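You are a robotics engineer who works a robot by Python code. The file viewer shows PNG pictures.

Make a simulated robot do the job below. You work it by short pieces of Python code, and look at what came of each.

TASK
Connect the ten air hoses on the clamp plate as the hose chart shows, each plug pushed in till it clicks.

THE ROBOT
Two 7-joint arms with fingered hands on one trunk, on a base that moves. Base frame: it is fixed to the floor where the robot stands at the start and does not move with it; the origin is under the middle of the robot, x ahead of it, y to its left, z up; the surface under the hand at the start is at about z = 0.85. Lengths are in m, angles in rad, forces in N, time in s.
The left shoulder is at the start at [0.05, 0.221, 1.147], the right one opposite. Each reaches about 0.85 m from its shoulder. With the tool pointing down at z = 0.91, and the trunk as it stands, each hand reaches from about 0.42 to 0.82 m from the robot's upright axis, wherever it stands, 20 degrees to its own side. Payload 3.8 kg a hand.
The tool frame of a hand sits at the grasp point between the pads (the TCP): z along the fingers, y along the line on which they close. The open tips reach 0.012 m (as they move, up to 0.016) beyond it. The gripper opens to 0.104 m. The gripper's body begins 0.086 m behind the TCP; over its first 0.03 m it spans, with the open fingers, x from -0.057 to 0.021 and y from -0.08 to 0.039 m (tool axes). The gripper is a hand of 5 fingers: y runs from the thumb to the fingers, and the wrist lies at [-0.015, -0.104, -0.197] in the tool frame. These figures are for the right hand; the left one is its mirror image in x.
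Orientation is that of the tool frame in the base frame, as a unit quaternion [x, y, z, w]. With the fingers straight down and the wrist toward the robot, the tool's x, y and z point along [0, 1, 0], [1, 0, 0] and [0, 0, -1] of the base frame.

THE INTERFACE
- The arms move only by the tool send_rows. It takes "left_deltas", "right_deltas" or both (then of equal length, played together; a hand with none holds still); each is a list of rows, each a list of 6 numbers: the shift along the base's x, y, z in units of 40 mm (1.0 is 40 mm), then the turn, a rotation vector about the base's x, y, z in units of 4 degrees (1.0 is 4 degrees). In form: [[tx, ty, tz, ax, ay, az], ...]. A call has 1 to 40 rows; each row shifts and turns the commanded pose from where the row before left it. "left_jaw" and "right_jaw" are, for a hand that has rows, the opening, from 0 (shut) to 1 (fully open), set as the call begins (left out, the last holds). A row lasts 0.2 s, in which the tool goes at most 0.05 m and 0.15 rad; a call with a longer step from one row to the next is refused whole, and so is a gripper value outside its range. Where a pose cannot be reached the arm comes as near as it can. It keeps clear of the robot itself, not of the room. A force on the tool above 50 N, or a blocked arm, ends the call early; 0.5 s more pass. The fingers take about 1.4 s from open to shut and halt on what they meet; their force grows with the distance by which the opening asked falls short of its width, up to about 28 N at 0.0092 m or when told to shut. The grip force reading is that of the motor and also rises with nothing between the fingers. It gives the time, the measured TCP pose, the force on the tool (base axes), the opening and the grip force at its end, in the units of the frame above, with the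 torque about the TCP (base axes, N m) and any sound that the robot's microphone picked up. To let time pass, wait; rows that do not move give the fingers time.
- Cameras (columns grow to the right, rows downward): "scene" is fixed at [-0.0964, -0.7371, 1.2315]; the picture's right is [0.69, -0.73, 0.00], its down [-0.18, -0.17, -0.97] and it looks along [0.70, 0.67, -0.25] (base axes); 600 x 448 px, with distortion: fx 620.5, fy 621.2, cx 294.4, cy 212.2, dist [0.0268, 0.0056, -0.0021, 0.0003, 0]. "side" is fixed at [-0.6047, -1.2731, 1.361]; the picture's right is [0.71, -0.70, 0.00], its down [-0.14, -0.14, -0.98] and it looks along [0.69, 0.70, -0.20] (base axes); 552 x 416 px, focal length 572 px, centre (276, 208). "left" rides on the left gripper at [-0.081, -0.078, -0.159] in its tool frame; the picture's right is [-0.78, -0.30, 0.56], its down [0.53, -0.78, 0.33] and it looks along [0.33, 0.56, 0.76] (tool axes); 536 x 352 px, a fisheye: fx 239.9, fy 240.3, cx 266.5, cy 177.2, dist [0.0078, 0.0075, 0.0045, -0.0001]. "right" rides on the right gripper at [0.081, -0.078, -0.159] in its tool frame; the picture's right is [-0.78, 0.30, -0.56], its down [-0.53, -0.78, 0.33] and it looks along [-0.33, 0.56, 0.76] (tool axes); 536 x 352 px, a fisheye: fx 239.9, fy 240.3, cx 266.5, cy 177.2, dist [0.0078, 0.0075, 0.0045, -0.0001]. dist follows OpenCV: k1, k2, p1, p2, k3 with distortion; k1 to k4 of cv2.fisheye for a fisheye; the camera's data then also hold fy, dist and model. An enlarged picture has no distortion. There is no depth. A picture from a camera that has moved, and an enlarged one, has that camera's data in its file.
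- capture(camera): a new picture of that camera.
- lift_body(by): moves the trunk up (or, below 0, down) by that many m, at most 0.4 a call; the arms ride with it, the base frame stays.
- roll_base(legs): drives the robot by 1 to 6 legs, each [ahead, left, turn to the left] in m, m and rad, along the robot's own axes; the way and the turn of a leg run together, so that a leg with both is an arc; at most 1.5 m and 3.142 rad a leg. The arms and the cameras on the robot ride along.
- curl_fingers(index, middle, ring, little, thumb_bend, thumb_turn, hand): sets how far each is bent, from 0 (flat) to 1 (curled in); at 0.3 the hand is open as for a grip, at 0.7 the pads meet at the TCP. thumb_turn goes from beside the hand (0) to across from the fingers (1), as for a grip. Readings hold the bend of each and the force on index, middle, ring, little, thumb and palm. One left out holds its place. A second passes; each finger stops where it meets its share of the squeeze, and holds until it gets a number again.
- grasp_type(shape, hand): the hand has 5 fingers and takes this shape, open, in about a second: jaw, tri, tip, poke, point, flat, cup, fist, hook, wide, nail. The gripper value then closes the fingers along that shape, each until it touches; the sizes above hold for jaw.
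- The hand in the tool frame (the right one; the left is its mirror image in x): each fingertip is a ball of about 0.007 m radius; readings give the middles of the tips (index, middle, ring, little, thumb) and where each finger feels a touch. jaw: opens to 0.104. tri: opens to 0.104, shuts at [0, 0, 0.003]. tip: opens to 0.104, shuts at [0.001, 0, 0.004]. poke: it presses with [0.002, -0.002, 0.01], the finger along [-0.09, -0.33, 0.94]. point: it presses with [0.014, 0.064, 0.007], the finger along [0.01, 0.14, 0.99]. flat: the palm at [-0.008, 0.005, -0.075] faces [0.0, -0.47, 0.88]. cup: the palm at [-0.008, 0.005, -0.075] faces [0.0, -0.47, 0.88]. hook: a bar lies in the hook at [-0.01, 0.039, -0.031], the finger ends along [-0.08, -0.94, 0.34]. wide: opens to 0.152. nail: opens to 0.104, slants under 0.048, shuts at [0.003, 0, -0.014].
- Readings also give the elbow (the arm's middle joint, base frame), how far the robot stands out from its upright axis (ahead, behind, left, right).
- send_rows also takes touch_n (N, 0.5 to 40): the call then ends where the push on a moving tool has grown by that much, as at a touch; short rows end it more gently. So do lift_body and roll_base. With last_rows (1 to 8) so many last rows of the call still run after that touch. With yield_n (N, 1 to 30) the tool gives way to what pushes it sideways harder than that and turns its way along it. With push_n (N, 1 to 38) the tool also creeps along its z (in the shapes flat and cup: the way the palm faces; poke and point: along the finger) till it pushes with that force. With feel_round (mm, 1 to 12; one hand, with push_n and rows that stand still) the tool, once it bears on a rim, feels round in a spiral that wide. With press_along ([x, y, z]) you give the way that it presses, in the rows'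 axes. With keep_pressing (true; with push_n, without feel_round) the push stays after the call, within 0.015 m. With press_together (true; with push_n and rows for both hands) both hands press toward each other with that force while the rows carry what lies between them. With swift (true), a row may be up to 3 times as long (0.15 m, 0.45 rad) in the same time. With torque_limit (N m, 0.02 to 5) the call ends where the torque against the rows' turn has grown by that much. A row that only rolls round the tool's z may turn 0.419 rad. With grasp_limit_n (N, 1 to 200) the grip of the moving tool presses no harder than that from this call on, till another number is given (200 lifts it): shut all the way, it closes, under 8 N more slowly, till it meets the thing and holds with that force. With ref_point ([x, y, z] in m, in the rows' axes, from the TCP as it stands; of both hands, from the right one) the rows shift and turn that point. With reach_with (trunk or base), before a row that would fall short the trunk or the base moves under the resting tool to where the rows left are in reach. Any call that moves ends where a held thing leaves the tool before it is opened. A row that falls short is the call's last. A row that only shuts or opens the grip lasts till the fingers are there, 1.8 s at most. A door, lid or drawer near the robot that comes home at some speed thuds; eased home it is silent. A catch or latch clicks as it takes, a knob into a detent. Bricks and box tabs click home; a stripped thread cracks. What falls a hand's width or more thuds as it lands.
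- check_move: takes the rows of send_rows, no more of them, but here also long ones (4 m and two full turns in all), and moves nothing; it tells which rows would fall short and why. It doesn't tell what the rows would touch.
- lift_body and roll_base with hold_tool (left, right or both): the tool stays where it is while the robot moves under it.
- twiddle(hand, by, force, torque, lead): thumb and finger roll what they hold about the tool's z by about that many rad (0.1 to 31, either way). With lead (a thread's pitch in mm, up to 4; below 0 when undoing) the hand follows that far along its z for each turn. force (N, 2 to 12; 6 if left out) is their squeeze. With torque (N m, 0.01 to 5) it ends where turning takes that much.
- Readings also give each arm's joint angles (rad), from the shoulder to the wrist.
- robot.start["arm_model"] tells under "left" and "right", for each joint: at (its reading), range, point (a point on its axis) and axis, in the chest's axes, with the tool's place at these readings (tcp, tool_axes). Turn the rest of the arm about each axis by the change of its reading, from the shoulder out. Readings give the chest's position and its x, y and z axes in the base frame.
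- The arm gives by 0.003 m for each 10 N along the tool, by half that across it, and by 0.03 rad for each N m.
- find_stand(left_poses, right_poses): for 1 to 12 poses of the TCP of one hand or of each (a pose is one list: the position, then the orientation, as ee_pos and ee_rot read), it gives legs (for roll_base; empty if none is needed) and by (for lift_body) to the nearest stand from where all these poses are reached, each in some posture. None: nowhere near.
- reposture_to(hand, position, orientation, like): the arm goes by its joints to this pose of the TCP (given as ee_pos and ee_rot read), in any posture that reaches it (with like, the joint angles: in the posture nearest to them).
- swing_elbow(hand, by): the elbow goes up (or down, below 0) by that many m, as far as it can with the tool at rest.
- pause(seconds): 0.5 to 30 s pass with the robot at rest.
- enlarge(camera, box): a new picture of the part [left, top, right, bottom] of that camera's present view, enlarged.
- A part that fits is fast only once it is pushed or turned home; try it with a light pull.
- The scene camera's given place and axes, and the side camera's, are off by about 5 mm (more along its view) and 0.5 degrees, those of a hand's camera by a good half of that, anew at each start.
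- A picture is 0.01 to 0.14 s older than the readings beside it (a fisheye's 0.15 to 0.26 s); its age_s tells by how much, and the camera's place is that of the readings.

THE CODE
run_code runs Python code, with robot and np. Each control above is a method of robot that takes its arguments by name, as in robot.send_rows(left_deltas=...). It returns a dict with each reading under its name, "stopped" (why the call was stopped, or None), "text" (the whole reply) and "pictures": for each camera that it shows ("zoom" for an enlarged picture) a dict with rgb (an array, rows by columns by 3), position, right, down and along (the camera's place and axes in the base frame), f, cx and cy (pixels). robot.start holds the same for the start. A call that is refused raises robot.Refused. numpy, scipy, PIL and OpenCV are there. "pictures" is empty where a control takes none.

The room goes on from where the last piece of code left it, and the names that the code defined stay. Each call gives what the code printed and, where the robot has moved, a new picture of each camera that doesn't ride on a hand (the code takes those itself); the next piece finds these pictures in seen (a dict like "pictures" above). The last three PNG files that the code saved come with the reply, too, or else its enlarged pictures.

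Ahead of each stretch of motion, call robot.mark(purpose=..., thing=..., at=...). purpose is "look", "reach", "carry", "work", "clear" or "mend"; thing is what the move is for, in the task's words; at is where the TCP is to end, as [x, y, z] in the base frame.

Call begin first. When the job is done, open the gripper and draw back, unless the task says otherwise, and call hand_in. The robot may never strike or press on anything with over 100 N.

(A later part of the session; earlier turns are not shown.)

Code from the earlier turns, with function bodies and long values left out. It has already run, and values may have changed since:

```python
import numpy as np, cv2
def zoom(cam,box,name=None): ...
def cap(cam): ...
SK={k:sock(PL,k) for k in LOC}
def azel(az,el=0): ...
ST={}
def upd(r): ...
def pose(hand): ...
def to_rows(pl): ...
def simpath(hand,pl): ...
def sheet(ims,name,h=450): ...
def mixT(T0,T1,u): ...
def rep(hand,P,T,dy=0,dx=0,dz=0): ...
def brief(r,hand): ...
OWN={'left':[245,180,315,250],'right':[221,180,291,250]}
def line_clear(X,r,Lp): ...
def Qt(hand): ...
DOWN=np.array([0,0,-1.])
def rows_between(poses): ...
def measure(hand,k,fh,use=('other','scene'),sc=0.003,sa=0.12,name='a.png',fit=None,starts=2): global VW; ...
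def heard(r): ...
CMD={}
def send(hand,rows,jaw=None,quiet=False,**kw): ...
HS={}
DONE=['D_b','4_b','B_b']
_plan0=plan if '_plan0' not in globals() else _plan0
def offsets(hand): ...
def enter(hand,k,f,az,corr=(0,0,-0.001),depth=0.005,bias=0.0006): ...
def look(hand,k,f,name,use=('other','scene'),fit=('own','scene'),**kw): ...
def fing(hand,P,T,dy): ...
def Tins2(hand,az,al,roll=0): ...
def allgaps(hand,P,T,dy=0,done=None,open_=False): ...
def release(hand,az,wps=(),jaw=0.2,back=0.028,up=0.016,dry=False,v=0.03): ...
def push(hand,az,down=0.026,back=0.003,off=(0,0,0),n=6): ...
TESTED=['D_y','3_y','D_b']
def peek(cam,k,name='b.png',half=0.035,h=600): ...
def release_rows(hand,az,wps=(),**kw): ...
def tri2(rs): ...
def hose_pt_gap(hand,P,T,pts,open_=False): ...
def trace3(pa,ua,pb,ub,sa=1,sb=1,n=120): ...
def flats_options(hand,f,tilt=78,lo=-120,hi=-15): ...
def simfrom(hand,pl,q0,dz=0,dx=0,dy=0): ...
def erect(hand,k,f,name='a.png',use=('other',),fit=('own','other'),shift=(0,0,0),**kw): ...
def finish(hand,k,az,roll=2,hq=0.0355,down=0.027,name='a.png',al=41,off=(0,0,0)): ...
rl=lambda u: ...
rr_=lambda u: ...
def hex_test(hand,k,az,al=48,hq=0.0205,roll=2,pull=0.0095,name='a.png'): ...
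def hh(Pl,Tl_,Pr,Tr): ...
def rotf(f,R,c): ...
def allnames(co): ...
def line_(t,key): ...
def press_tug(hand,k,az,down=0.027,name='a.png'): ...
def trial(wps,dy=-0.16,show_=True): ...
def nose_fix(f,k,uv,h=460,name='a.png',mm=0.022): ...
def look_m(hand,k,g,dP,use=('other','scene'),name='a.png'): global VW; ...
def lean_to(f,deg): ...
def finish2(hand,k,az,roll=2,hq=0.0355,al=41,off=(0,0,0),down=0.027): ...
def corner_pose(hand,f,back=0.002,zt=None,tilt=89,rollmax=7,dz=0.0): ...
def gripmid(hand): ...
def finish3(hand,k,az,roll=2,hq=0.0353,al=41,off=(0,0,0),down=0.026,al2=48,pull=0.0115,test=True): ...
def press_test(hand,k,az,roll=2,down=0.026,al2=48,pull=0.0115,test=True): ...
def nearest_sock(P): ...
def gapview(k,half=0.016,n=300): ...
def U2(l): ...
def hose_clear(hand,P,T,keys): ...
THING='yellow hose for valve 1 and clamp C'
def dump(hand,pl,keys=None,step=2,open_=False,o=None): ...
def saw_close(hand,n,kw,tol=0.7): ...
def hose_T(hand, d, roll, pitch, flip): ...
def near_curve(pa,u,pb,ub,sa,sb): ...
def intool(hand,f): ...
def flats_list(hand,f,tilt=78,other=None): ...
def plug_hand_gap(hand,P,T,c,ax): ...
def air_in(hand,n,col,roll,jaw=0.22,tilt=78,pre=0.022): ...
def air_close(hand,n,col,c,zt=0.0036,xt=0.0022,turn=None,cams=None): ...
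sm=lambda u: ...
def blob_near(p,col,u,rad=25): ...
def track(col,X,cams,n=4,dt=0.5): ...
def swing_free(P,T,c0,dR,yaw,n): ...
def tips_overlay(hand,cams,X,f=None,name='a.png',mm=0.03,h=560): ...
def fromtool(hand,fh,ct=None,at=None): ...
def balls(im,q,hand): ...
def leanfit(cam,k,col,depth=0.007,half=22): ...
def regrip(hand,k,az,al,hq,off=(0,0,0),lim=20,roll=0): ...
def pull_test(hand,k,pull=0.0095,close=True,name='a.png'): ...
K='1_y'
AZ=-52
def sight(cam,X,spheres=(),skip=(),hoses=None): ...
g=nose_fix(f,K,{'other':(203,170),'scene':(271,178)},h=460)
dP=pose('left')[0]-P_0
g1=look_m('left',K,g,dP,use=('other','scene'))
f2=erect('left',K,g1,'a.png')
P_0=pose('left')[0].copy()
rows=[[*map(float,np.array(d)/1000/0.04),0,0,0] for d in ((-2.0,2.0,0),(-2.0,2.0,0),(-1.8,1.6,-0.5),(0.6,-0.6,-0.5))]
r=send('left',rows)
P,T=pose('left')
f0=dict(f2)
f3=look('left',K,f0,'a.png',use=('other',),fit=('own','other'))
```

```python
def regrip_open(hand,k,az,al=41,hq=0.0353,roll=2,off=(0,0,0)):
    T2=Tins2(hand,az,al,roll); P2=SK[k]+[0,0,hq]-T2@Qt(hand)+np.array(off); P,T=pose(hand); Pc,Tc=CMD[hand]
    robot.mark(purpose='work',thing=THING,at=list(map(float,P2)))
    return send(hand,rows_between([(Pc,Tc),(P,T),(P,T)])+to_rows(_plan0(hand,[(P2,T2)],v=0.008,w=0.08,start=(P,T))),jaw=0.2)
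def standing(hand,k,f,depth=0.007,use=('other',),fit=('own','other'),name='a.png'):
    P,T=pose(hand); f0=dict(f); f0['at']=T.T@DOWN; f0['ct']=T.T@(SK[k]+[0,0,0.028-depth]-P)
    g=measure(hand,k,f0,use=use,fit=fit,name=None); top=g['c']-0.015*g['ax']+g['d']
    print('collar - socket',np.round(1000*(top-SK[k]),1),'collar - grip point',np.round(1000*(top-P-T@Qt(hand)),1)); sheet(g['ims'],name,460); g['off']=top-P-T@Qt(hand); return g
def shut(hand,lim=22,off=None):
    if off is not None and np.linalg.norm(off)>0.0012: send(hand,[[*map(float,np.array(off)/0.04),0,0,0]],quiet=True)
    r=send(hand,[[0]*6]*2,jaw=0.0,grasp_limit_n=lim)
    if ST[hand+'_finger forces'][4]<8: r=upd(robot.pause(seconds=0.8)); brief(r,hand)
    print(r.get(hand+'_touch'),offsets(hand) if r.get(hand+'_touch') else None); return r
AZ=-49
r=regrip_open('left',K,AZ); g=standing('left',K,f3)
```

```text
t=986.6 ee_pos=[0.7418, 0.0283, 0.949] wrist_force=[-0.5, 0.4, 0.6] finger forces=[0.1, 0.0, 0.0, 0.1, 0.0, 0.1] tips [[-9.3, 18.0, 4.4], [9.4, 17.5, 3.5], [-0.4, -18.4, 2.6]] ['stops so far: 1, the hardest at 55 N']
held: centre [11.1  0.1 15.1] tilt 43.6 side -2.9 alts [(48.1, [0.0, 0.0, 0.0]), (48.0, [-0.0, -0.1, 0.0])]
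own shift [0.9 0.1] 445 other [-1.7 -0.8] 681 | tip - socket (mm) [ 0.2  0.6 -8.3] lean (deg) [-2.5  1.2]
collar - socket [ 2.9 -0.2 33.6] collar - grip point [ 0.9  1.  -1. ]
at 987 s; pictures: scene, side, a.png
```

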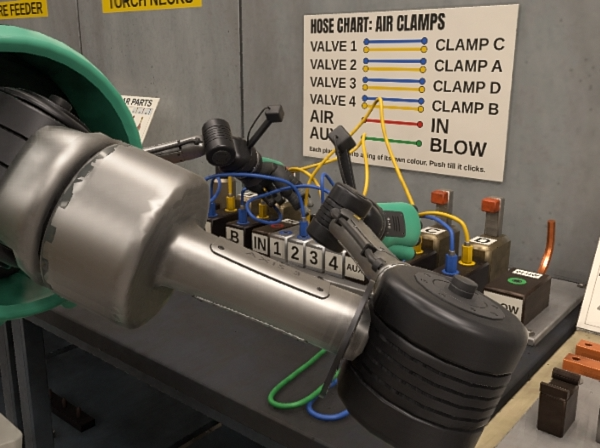

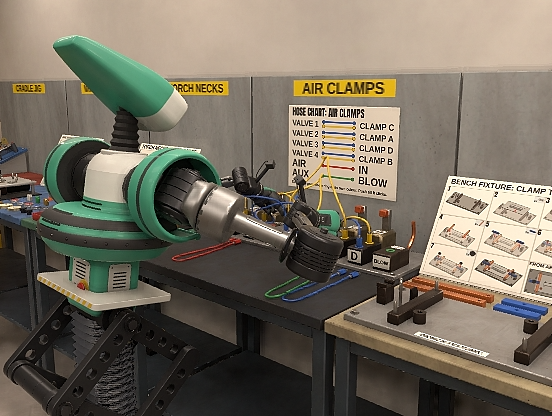

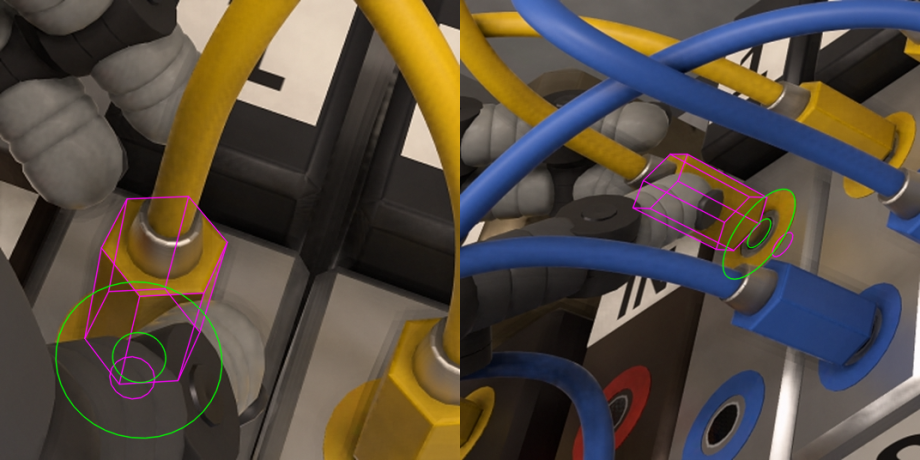

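```python
r=shut('left'); ff=ST['left_finger forces']
if ff[4]>3.5 and ff[0]+ff[1]>3: print(press_test('left',K,AZ,roll=2,down=0.025,pull=0.0098))
```

```text
t=988.0 ee_pos=[0.7422, 0.0293, 0.9486] wrist_force=[-1.3, -0.8, 0.9] finger forces=[3.4, 3.9, 0.0, 0.0, 8.5, 0.0] tips [[-9.3, 5.4, 3.7], [9.6, 9.0, 4.0], [0.7, -14.7, 3.0]] ['stops so far: 1, the hardest at 55 N']
[[-0.0061, 0.0008, 0.0017], [0.006, 0.0055, 0.0058], None, None, [-0.0007, -0.0087, 0.0039]] [-2.0, 1.8, 0.9]
t=989.5 ee_pos=[0.7391, 0.032, 0.9391] wrist_force=[3.9, -0.8, 23.7] finger forces=[16.5, 11.2, 0.0, 0.0, 23.7, 0.0] tips [[-7.9, 5.7, 5.0], [13.8, 5.5, 3.5], [-4.1, -12.5, 2.9]] ['heard: snap', 'stops so far: 1, the hardest at 55 N']
['heard: snap'] [[-0.0057, 0.0034, 0.0011], [0.0131, 0.0039, 0.0105], None, None, [-0.0014, -0.0083, 0.0038]] [0.07, -0.03, 0.0]
t=990.8 ee_pos=[0.7391, 0.0301, 0.9344] wrist_force=[-0.1, -0.5, 2.7] finger forces=[0.0, 0.1, 0.0, 0.0, 0.0, 0.0] tips [[-8.9, 18.3, 3.8], [9.0, 17.5, 4.2], [0.4, -18.1, 3.2]] ['stops so far: 1, the hardest at 55 N']
t=992.2 ee_pos=[0.7392, 0.0309, 0.935] wrist_force=[0.3, -2.6, 1.3] finger forces=[11.3, 13.1, 0.0, 0.0, 22.8, 0.2] tips [[-6.3, 11.8, 4.1], [7.0, 9.8, 3.4], [-0.8, -12.6, 2.8]] ['stops so far: 1, the hardest at 55 N']
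[-1.3, 2.0, -0.6]
t=993.6 ee_pos=[0.7391, 0.0304, 0.9411] wrist_force=[-0.6, -1.2, -7.4] finger forces=[8.2, 11.6, 0.0, 0.0, 19.5, 0.0] tips [[-7.8, 9.4, 3.3], [14.8, 10.2, 3.7], [3.4, -10.1, 2.6]] ['stops so far: 1, the hardest at 55 N']
rise 6.1 [] [ 0.   -0.55  1.81] [-0.76, -0.81, -7.63]
tested
at 994 s; pictures: scene, side, a.png
```

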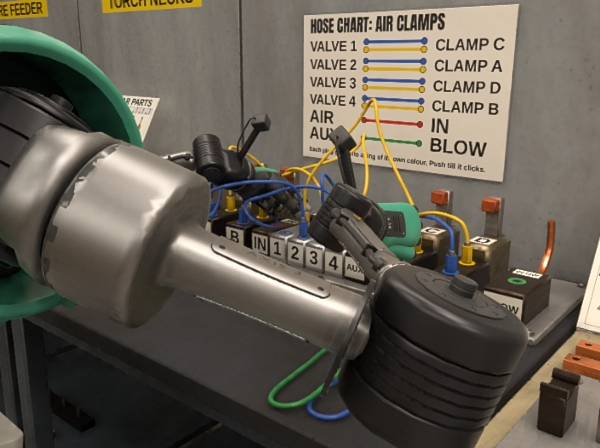

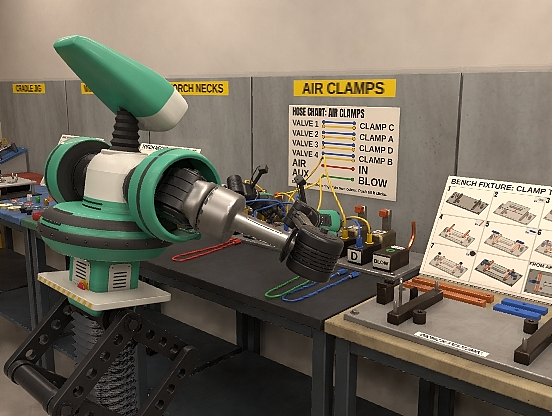

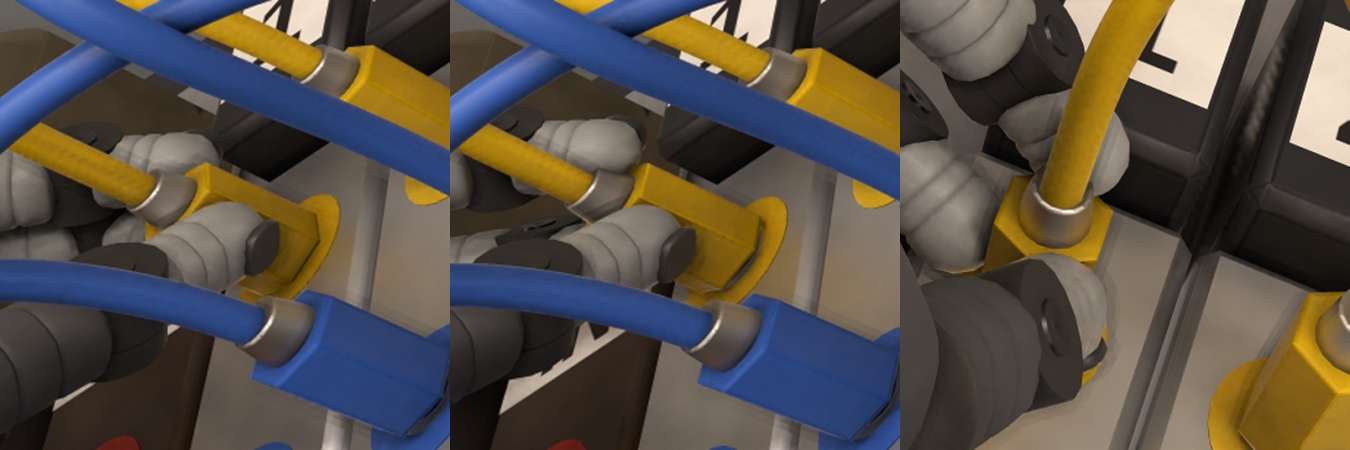

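```python
r=send('left',[[0,0,-0.0045/0.04,0,0,0]]*4); print(heard(r)); DONE.append('1_y'); TESTED.append('1_y')
for az_ in (-10,-22,-30,-40):
    T2=Tins2('left',az_,48,2); P2=SK['2_b']+[0,0,0.0205]-T2@Qt('left')
    print(az_,allgaps('left',P2,T2,0.008,done=[d for d in DONE if d!='2_b']),hose_clear('left',P2,T2,['4Bb','2Ab']),rep('left',P2,T2))
az_=-26; T2=Tins2('left',az_,48,2); P2=SK['2_b']+[0,0,0.0205]-T2@Qt('left')
wps=[(np.array([0.682,0.045,0.957]),mixT(pose('left')[1],T2,0.4)),(P2-0.032*azel(az_)+[0,0,0.012],T2),(P2,T2,0.012)]
pl=release('left',AZ,wps,dry=True,v=0.022)
for p_,t_ in pl[0]:
    Xf,rf=fing('left',p_,t_,0.008)
    print(np.round(p_,3),allgaps('left',p_,t_,0.008,done=[d for d in DONE if d not in('1_y','2_b')]),allgaps('left',p_,t_,0.008,done=['1_y'])[2:],allgaps('left',p_,t_,0.008,done=['2_b'])[2:],hose_clear('left',p_,t_,['4Bb','2Ab']),[int(1000*line_clear(Xf,rf,HS[k_])) for k_ in ['4Bb','2Ab']])
sheet([peek('right','1_y',name=None,half=0.02),peek('right','1_b',name=None,half=0.12)],'a.png',600)
```

```text
t=995.0 ee_pos=[0.7389, 0.0299, 0.9385] wrist_force=[2.5, 1.5, 15.8] finger forces=[18.7, 13.5, 0.0, 0.0, 21.1, 0.2] tips [[-7.8, 9.4, 3.3], [14.8, 10.2, 3.7], [3.6, -10.6, 1.4]] ['stops so far: 1, the hardest at 55 N']
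[]
-10 [ 7 13 13 17] [-9, 5] ([0.84, -0.01, -0.66, 1.45, -0.56, -1.63, 2.14], 0.38, [0.27, 0.1, 0.94])
-22 [ 7 13 15 22] [-17, 5] ([1.05, 0.34, -1.01, 1.59, -0.07, -1.56, 2.31], 0.44, [0.3, 0.2, 0.99])
-30 [ 7 13 16 24] [-25, 3] ([1.13, 0.48, -1.13, 1.65, 0.08, -1.43, 2.32], 0.58, [0.3, 0.23, 1.01])
-40 [ 7 13 18 26] [-28, -1] ([0.85, 0.39, -0.75, 1.7, -0.01, -1.27, 1.93], 0.74, [0.27, 0.21, 0.95])
[0.736 0.034 0.939] [ 9 12 14  7] [0 3] [36 37] [-19, -15] [15, 80]
[0.726 0.042 0.946] [19 19  7  1] [7 6] [42 42] [-15, -8] [6, 67]
[0.71  0.048 0.953] [26 27 11  2] [19 17] [43 44] [-8, -9] [-4, 49]
[0.692 0.045 0.955] [28 29 30 24] [32 29] [39 39] [-8, -22] [-7, 34]
[0.677 0.034 0.954] [27 33 47 42] [41 40] [31 31] [-3, -34] [-3, 30]
[0.667 0.016 0.951] [23 30 55 58] [49 48] [22 23] [-13, -14] [3, 37]
[0.663 0.002 0.947] [19 27 43 47] [54 54] [17 19] [-13, -2] [2, 24]
[ 0.667 -0.006  0.943] [15 22 33 38] [51 51] [ 9 10] [-23, 2] [-3, 16]
[ 0.676 -0.011  0.939] [11 17 24 30] [42 43] [2 4] [-23, 4] [-8, 11]
[ 0.683 -0.014  0.936] [ 8 15 18 25] [36 37] [-2  5] [-22, 4] [-11, 12]
[ 0.686 -0.016  0.935] [ 7 13 16 23] [34 36] [-2  6] [-21, 5] [-12, 12]
at 995 s; pictures: scene, side, a.png
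```

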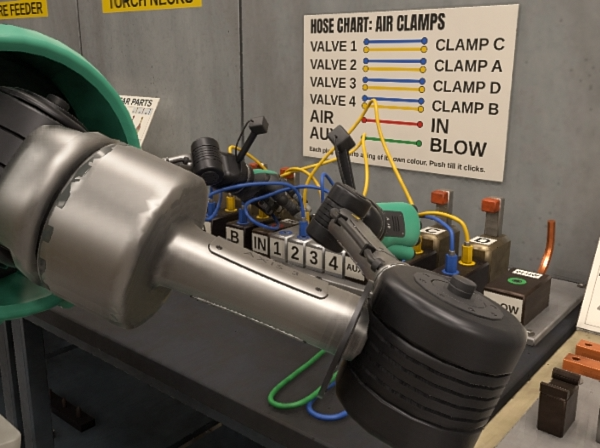

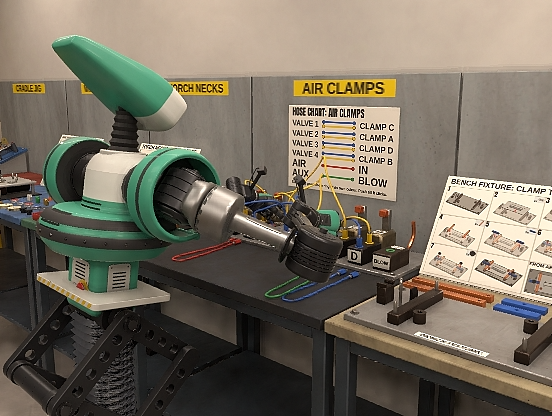

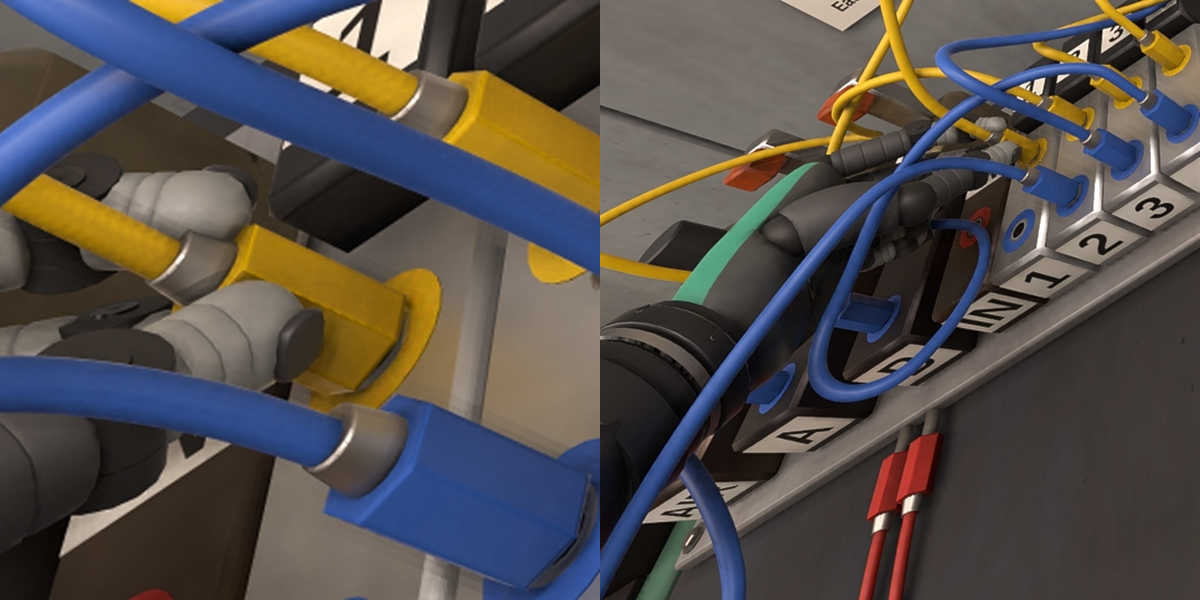

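```python
r=send('left',[[0.0008/0.04,0.0004/0.04,-0.004/0.04,0,0,0]]*2+[[0]*6]); print(heard(r),r.get('left_touch'),ST['left_ft_torque'])
cap('right'); sheet([peek('right','1_y',name=None,half=0.02),zoom('left',OWN['left'])],'a.png',600)
```

```text
t=995.6 ee_pos=[0.7397, 0.0296, 0.9364] wrist_force=[0.1, -0.5, 22.9] finger forces=[23.3, 12.5, 0.0, 0.0, 22.9, 0.0] tips [[-8.9, 9.8, 3.0], [14.8, 10.2, 3.7], [2.1, -9.8, 1.7]] ['stops so far: 1, the hardest at 55 N']
[] [[-0.0071, 0.0082, 0.0034], [0.0127, 0.0077, 0.0117], None, None, [0.0021, -0.0047, 0.0023]] [0.31, -0.09, -0.02]
at 996 s; pictures: scene, side, a.png
```

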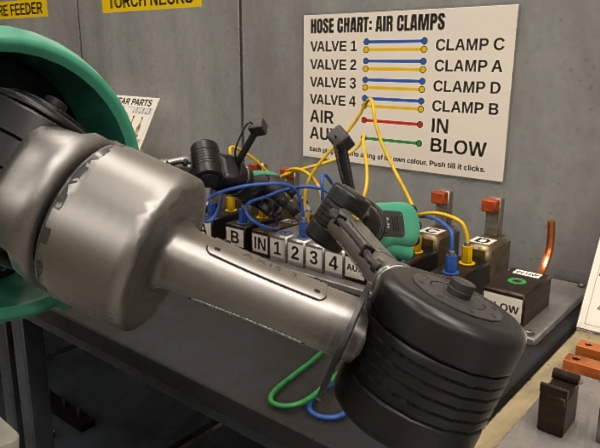

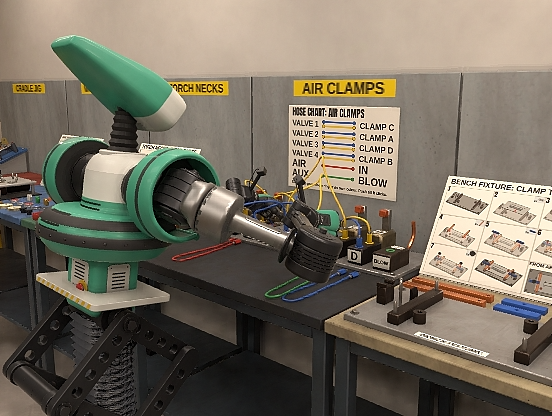

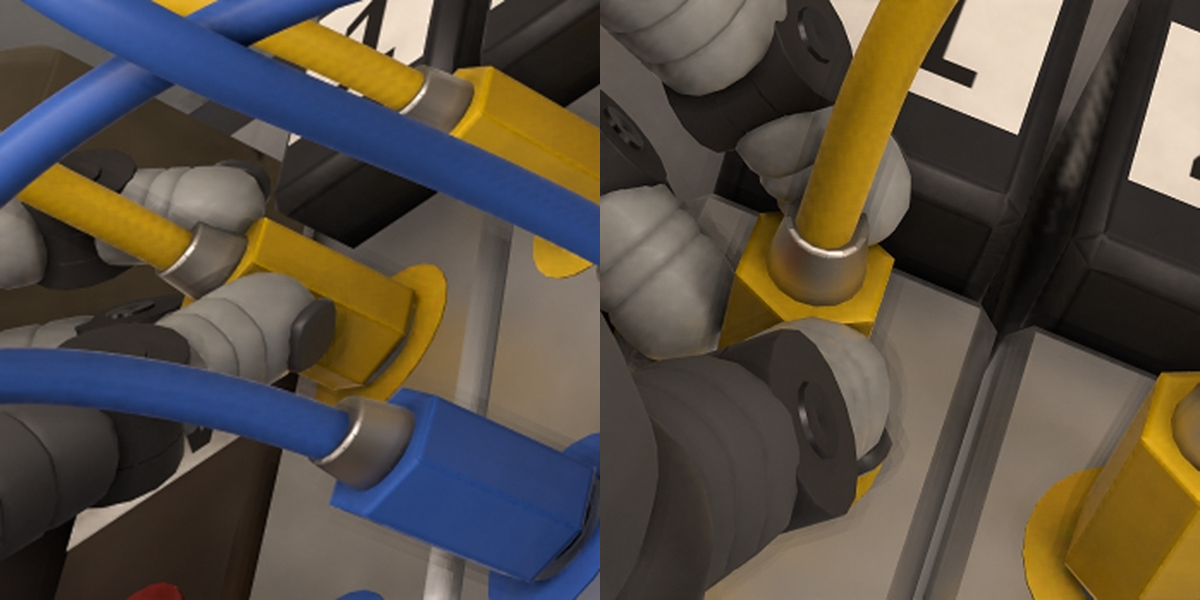

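```python
r=regrip_open('left',K,AZ,al=43,hq=0.0285); r=shut('left')
r=push('left',AZ,down=0.014,back=0.002,n=4)
cap('right'); S1=cap('scene')
sheet([peek('right','1_y',name=None,half=0.02),peek('right','C_y',name=None,half=0.025),gapview('D_b'),gapview('2_b')],'a.png',380)
```

```text
t=996.9 ee_pos=[0.7398, 0.0301, 0.942] wrist_force=[-0.3, -0.4, 0.4] finger forces=[0.0, 0.1, 0.0, 0.0, 0.0, 0.1] tips [[-8.8, 17.0, 3.7], [9.5, 17.6, 4.1], [-0.6, -17.4, 3.9]] ['stops so far: 1, the hardest at 55 N']
t=998.7 ee_pos=[0.7392, 0.0306, 0.9437] wrist_force=[-3.4, -0.8, 2.1] finger forces=[12.2, 18.3, 0.0, 0.1, 23.1, 0.0] tips [[-8.9, 7.5, 4.9], [5.4, 10.0, 3.9], [0.0, -11.4, 2.8]] ['stops so far: 1, the hardest at 55 N']
[[-0.0073, 0.003, 0.004], [0.0019, 0.0064, 0.0082], None, None, [0.0016, -0.0066, 0.0054]] [-0.9, 4.3, 2.6]
t=999.7 ee_pos=[0.7372, 0.0302, 0.9415] wrist_force=[0.5, 0.4, 17.3] finger forces=[15.2, 14.5, 0.0, 0.1, 26.8, 0.0] tips [[-7.1, 8.2, 5.4], [5.4, 10.0, 3.9], [-1.5, -11.7, 2.6]] ['stops so far: 1, the hardest at 55 N']
[] [[-0.0044, 0.0046, 0.0053], [0.0008, 0.0067, 0.009], None, None, [-0.0001, -0.0074, 0.0049]] [-0.04, -0.04, 0.03]
at 1000 s; pictures: scene, side, a.png
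```

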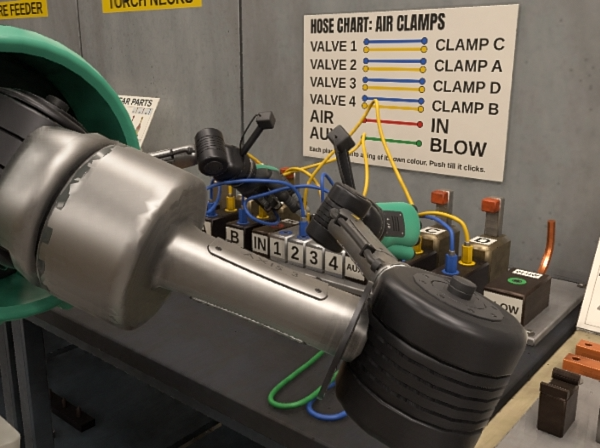

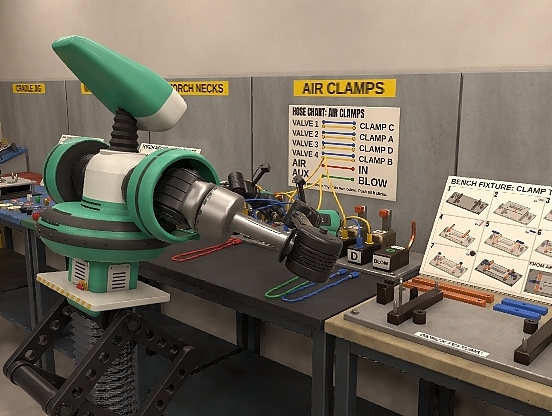

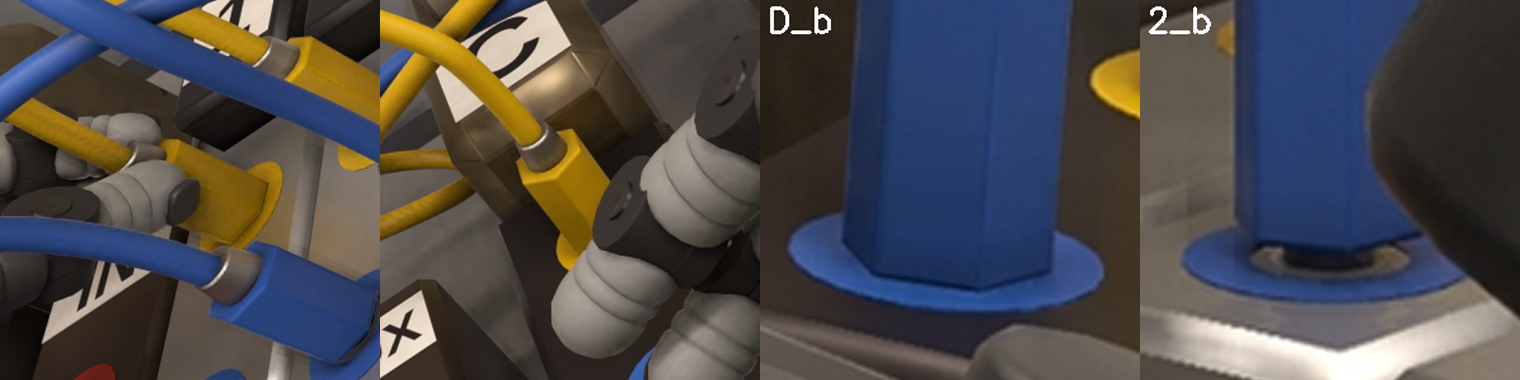

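```python
az_=-26; T2=Tins2('left',az_,43,2); P2=SK['2_b']+[0,0,0.0300]-T2@Qt('left')
wps=[(np.array([0.682,0.040,0.959]),mixT(pose('left')[1],T2,0.5)),(P2-0.028*azel(az_)+[0,0,0.008],T2),(P2,T2,0.012)]
pl=release('left',-35,wps,dry=True,v=0.022,up=0.012)
for p_,t_ in pl[0]:
    Xf,rf=fing('left',p_,t_,0.008)
    print(np.round(p_,3),allgaps('left',p_,t_,0.008,done=[d for d in DONE if d not in('1_y','2_b')]),allgaps('left',p_,t_,0.008,done=['1_y'])[2:],allgaps('left',p_,t_,0.008,done=['2_b'])[2:],hose_clear('left',p_,t_,['4Bb','2Ab']),[int(1000*line_clear(Xf,rf,HS[k_])) for k_ in ['4Bb','2Ab']])
o=simpath('left',pl); print(np.round(o[-1][0],2),max(x[1] for x in o),hh(P2,T2,*pose('right')))
sheet([peek('right','1_b',name=None,half=0.12),cap('left')],'a.png',560)
```

```text
[0.733 0.033 0.942] [13 19 18 12] [-1  0] [35 35] [-17, -10] [14, 77]
[0.721 0.04  0.947] [20 25 15  5] [5 4] [38 38] [-12, -7] [4, 68]
[0.703 0.043 0.954] [27 31 23 14] [20 18] [37 39] [-9, -12] [-7, 50]
[0.687 0.037 0.957] [30 35 44 38] [33 31] [33 32] [-9, -28] [-7, 40]
[0.674 0.023 0.956] [29 35 60 55] [43 41] [24 23] [-10, -30] [-6, 42]
[0.667 0.006 0.954] [27 33 47 49] [51 48] [17 17] [-15, -18] [-4, 25]
[ 0.668 -0.005  0.951] [24 30 36 38] [51 49] [12 10] [-26, -11] [-10, 15]
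[ 0.676 -0.011  0.947] [20 26 26 28] [44 42] [4 3] [-27, -10] [-7, 11]
[ 0.684 -0.015  0.945] [18 24 19 23] [38 37] [1 3] [-25, -10] [-4, 11]
[ 0.686 -0.016  0.944] [17 23 17 21] [36 35] [-1  4] [-23, -10] [-6, 12]
[ 1.14  0.38 -1.06  1.59  0.09 -1.57  2.24] 0.0001251901912253542 0.1492513590408602
at 1000 s; pictures: a.png
```

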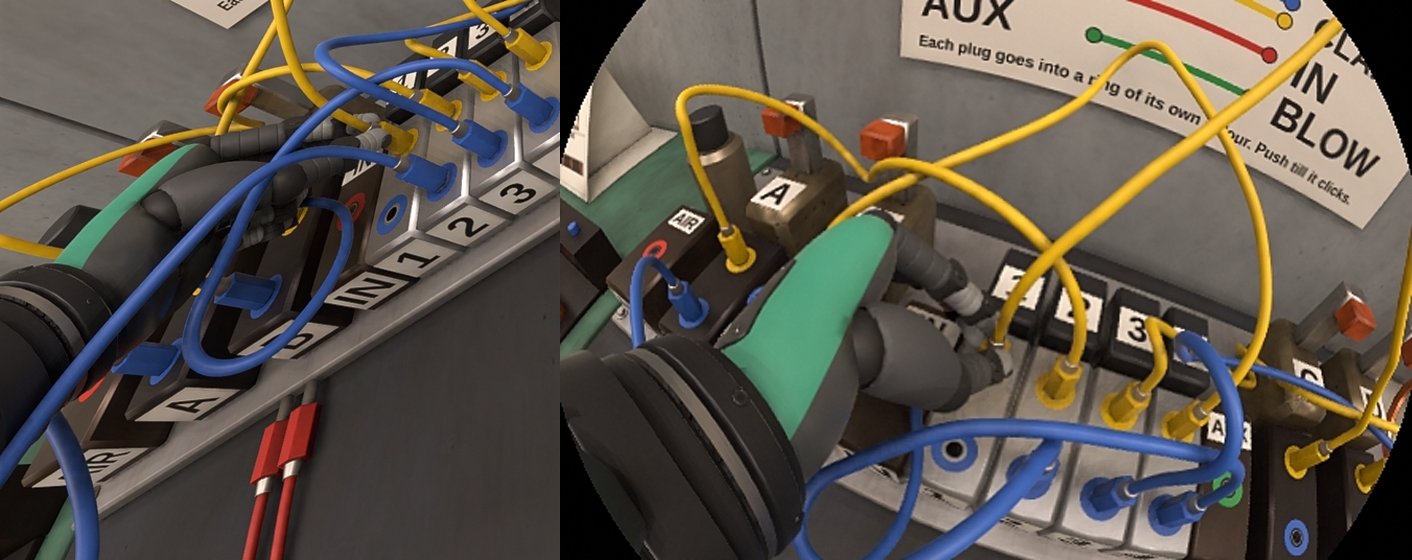

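```python
for az_ in (-20,-10,0,10,20,35,50):
  for al_,ro_ in ((43,2),(43,10),(55,2),(55,10),(65,8)):
    T2=Tins2('right',az_,al_,ro_); P2=SK['2_b']+[0,0,0.030]-T2@Qt('right'); b=rep('right',P2,T2)
    print(az_,al_,ro_,allgaps('right',P2,T2,0.008,done=[d for d in DONE if d!='2_b']),hose_clear('right',P2,T2,['4Bb','2Ab','3Db']),b and b[1])
```

```text
-20 43 2 [17 23 12  9] [-17, -15, 9] None
-20 43 10 [20 21 15 10] [-13, -9, 10] None
-20 55 2 [16 23 14 11] [-18, -1, 11] None
-20 55 10 [19 21 17 13] [-16, -14, 13] None
-20 65 8 [18 21 16 14] [-15, -32, 14] None
-10 43 2 [17 23 10  6] [-20, -20, 5] None
-10 43 10 [20 21 14  8] [-17, -12, 8] None
-10 55 2 [16 23 11  8] [-22, -17, 7] None
-10 55 10 [19 21 14 10] [-18, -13, 9] None
-10 65 8 [18 21 13 11] [-13, -39, 10] None
0 43 2 [17 23  9  2] [-21, -36, 1] None
0 43 10 [20 21 12  6] [-18, -23, 4] None
0 55 2 [16 23  9  4] [-22, -37, 4] None
0 55 10 [19 21 11  7] [-20, -39, 6] None
0 65 8 [18 21  9  7] [-7, -22, 7] None
10 43 2 [17 23  6 -1] [-28, -21, -3] 0.04
10 43 10 [20 21  8  4] [-28, -33, 0] 0.0
10 55 2 [16 23  5  0] [-18, -10, 0] 0.1
10 55 10 [19 21  6  4] [-20, -15, 3] 0.03
10 65 8 [18 19  4  4] [-4, 3, 3] 0.06
20 43 2 [17 23  2 -1] [-33, 0, -7] 0.26
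20 43 10 [20 21  4  2] [-30, -9, -2] 0.14
20 55 2 [16 22  1 -3] [-9, 3, -5] 0.19
20 55 10 [19 21  2  2] [-5, 3, -1] 0.18
20 65 8 [18 17  1  0] [6, 3, 0] 0.24
35 43 2 [17 23 -3 -9] [-16, 3, -9] 0.36
35 43 10 [20 21  1 -7] [-14, 3, -6] 0.41
35 55 2 [16 19 -6 -7] [9, 3, -10] 0.36
35 55 10 [19 21 -3 -6] [10, 3, -6] 0.38
35 65 8 [18 12 -6 -6] [18, 3, -9] 0.35
50 43 2 [17 23  0 -6] [-8, 3, -10] 0.58
50 43 10 [20 21  3 -7] [-5, 3, -8] 0.5
50 55 2 [16 13 -4 -8] [-1, 3, -8] 0.52
50 55 10 [19 14 -1 -9] [1, 3, -10] 0.51
50 65 8 [18  4 -5 -9] [8, 3, -8] 0.48
at 1000 s; pictures: none, as the robot has not moved
```

```python
az_=-50; T2=Tins2('left',az_,43,2); P2=SK['2_b']+[0,0,0.0300]-T2@Qt('left')
wps=[(np.array([0.688,0.034,0.955]),T2),(P2-0.026*azel(az_)+[0,0,0.006],T2),(P2,T2,0.012)]
pl=release('left',-35,wps,dry=True,v=0.02,up=0.010,back=0.024)
for p_,t_ in pl[0]:
    Xf,rf=fing('left',p_,t_,0.008)
    print(np.round(p_,3),allgaps('left',p_,t_,0.008,done=[d for d in DONE if d not in('1_y','2_b')]),allgaps('left',p_,t_,0.008,done=['1_y'])[2:],allgaps('left',p_,t_,0.008,done=['2_b'])[2:],hose_clear('left',p_,t_,['4Bb','2Ab']),[int(1000*line_clear(Xf,rf,HS[k_])) for k_ in ['4Bb','2Ab']])
o=simpath('left',pl); print(np.round(o[-1][0],2),max(x[1] for x in o),hh(P2,T2,*pose('right')))
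```

```text
[0.733 0.033 0.942] [13 19 18 12] [-1  0] [35 35] [-17, -10] [14, 77]
[0.722 0.038 0.946] [19 24 15  6] [3 2] [36 37] [-13, -7] [5, 70]
[0.705 0.039 0.952] [25 29 20  9] [15 13] [34 35] [-7, -7] [-5, 57]
[0.69  0.031 0.953] [26 31 33 25] [27 23] [27 27] [-7, -16] [-9, 49]
[0.678 0.017 0.952] [25 31 47 42] [35 30] [20 20] [-10, -29] [-8, 32]
[0.675 0.004 0.95 ] [23 28 44 45] [37 34] [13 12] [-8, -34] [-7, 18]
[ 0.68  -0.006  0.947] [20 26 33 36] [35 30] [4 3] [-6, -29] [-4, 11]
[ 0.685 -0.013  0.945] [18 24 25 28] [32 26] [1 3] [-13, -25] [-9, 11]
[ 0.687 -0.015  0.944] [17 23 22 25] [31 25] [-1  4] [-16, -24] [-10, 12]
[ 1.11  0.59 -1.02  1.68  0.33 -1.17  1.92] 0.00015098716702637843 0.1642169569008382
at 1000 s; pictures: none, as the robot has not moved
```

```python
rows=release_rows('left',-35,wps,v=0.02,up=0.010,back=0.024)
robot.mark(purpose='reach',thing='blue hose for valve 2 and clamp A',at=list(map(float,P2)))
r=send('left',rows,jaw=0.21,grasp_limit_n=200); print(r['stopped'],heard(r),P2)
cap('right'); sheet([peek('right','2_b',name=None,half=0.04),zoom('left',OWN['left']),peek('right','1_b',name=None,half=0.12)],'a.png',480)
```

```text
t=1002.6 ee_pos=[0.6863, -0.0163, 0.9437] wrist_force=[-1.2, 1.0, -0.2] finger forces=[0.0, 0.0, 0.0, 0.0, 0.0, 0.0] tips [[-8.4, 18.7, 3.5], [8.9, 17.6, 3.9], [-0.5, -17.9, 2.2]] ['stops so far: 1, the hardest at 55 N']
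None [] [ 0.68702463 -0.01518556  0.94432639]
at 1003 s; pictures: scene, side, a.png
```

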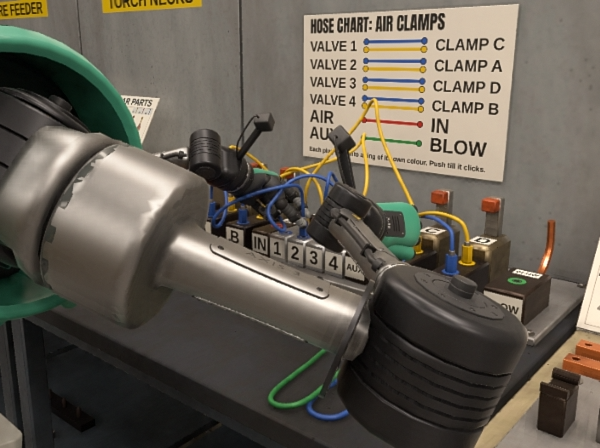

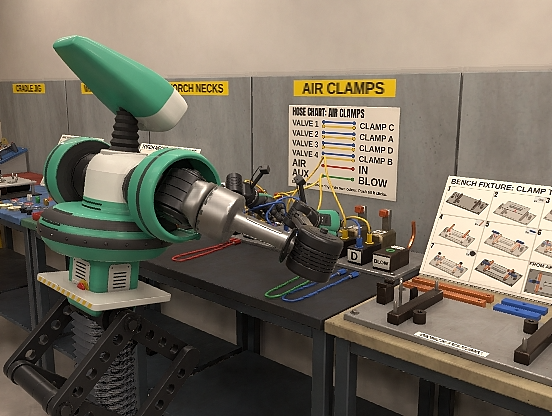

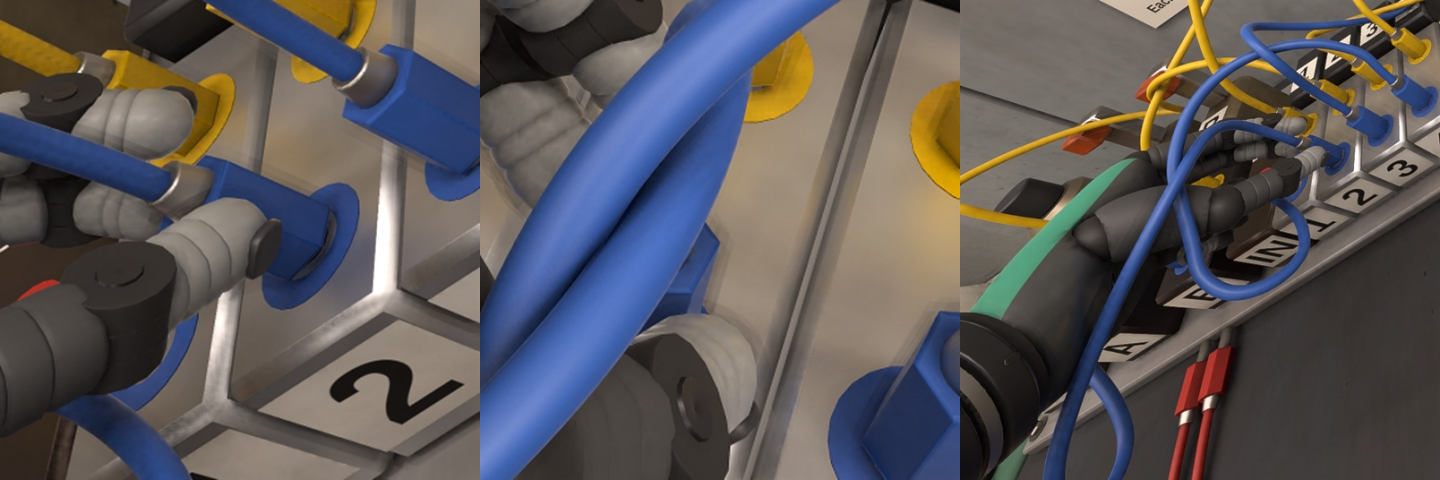

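```python
THING='blue hose for valve 2 and clamp A'
robot.mark(purpose='work',thing=THING,at=list(map(float,P2-[0,0,0.003])))
r=shut('left'); r=push('left',-50,down=0.016,back=0.002,n=4)
cap('right'); S1=cap('scene'); sheet([peek('right','2_b',name=None,half=0.025),gapview('2_b')],'a.png',480)
```

```text
t=1004.0 ee_pos=[0.6852, -0.0147, 0.9459] wrist_force=[-0.4, 1.7, 0.2] finger forces=[5.0, 8.3, 0.0, 0.0, 11.9, 0.0] tips [[-8.3, 8.6, 4.2], [8.4, 10.2, 3.1], [-0.1, -10.4, 3.0]] ['stops so far: 1, the hardest at 55 N']
[[-0.0063, 0.0054, 0.0022], [0.0078, 0.009, 0.0094], None, None, [0.0001, -0.0064, 0.0048]] [-2.0, 6.3, 1.8]
t=1005.3 ee_pos=[0.6847, -0.0137, 0.941] wrist_force=[-1.4, 0.3, 16.6] finger forces=[10.2, 13.4, 0.1, 0.1, 25.1, 0.1] tips [[-8.1, 9.8, 3.3], [8.5, 12.9, 4.7], [-0.7, -9.0, 2.3]] ['stops so far: 1, the hardest at 55 N']
[] [[-0.0065, 0.0078, 0.0026], [0.0074, 0.0083, 0.0107], None, None, [-0.0007, -0.0054, 0.0042]] [0.02, -0.06, -0.08]
at 1005 s; pictures: scene, side, a.png
```

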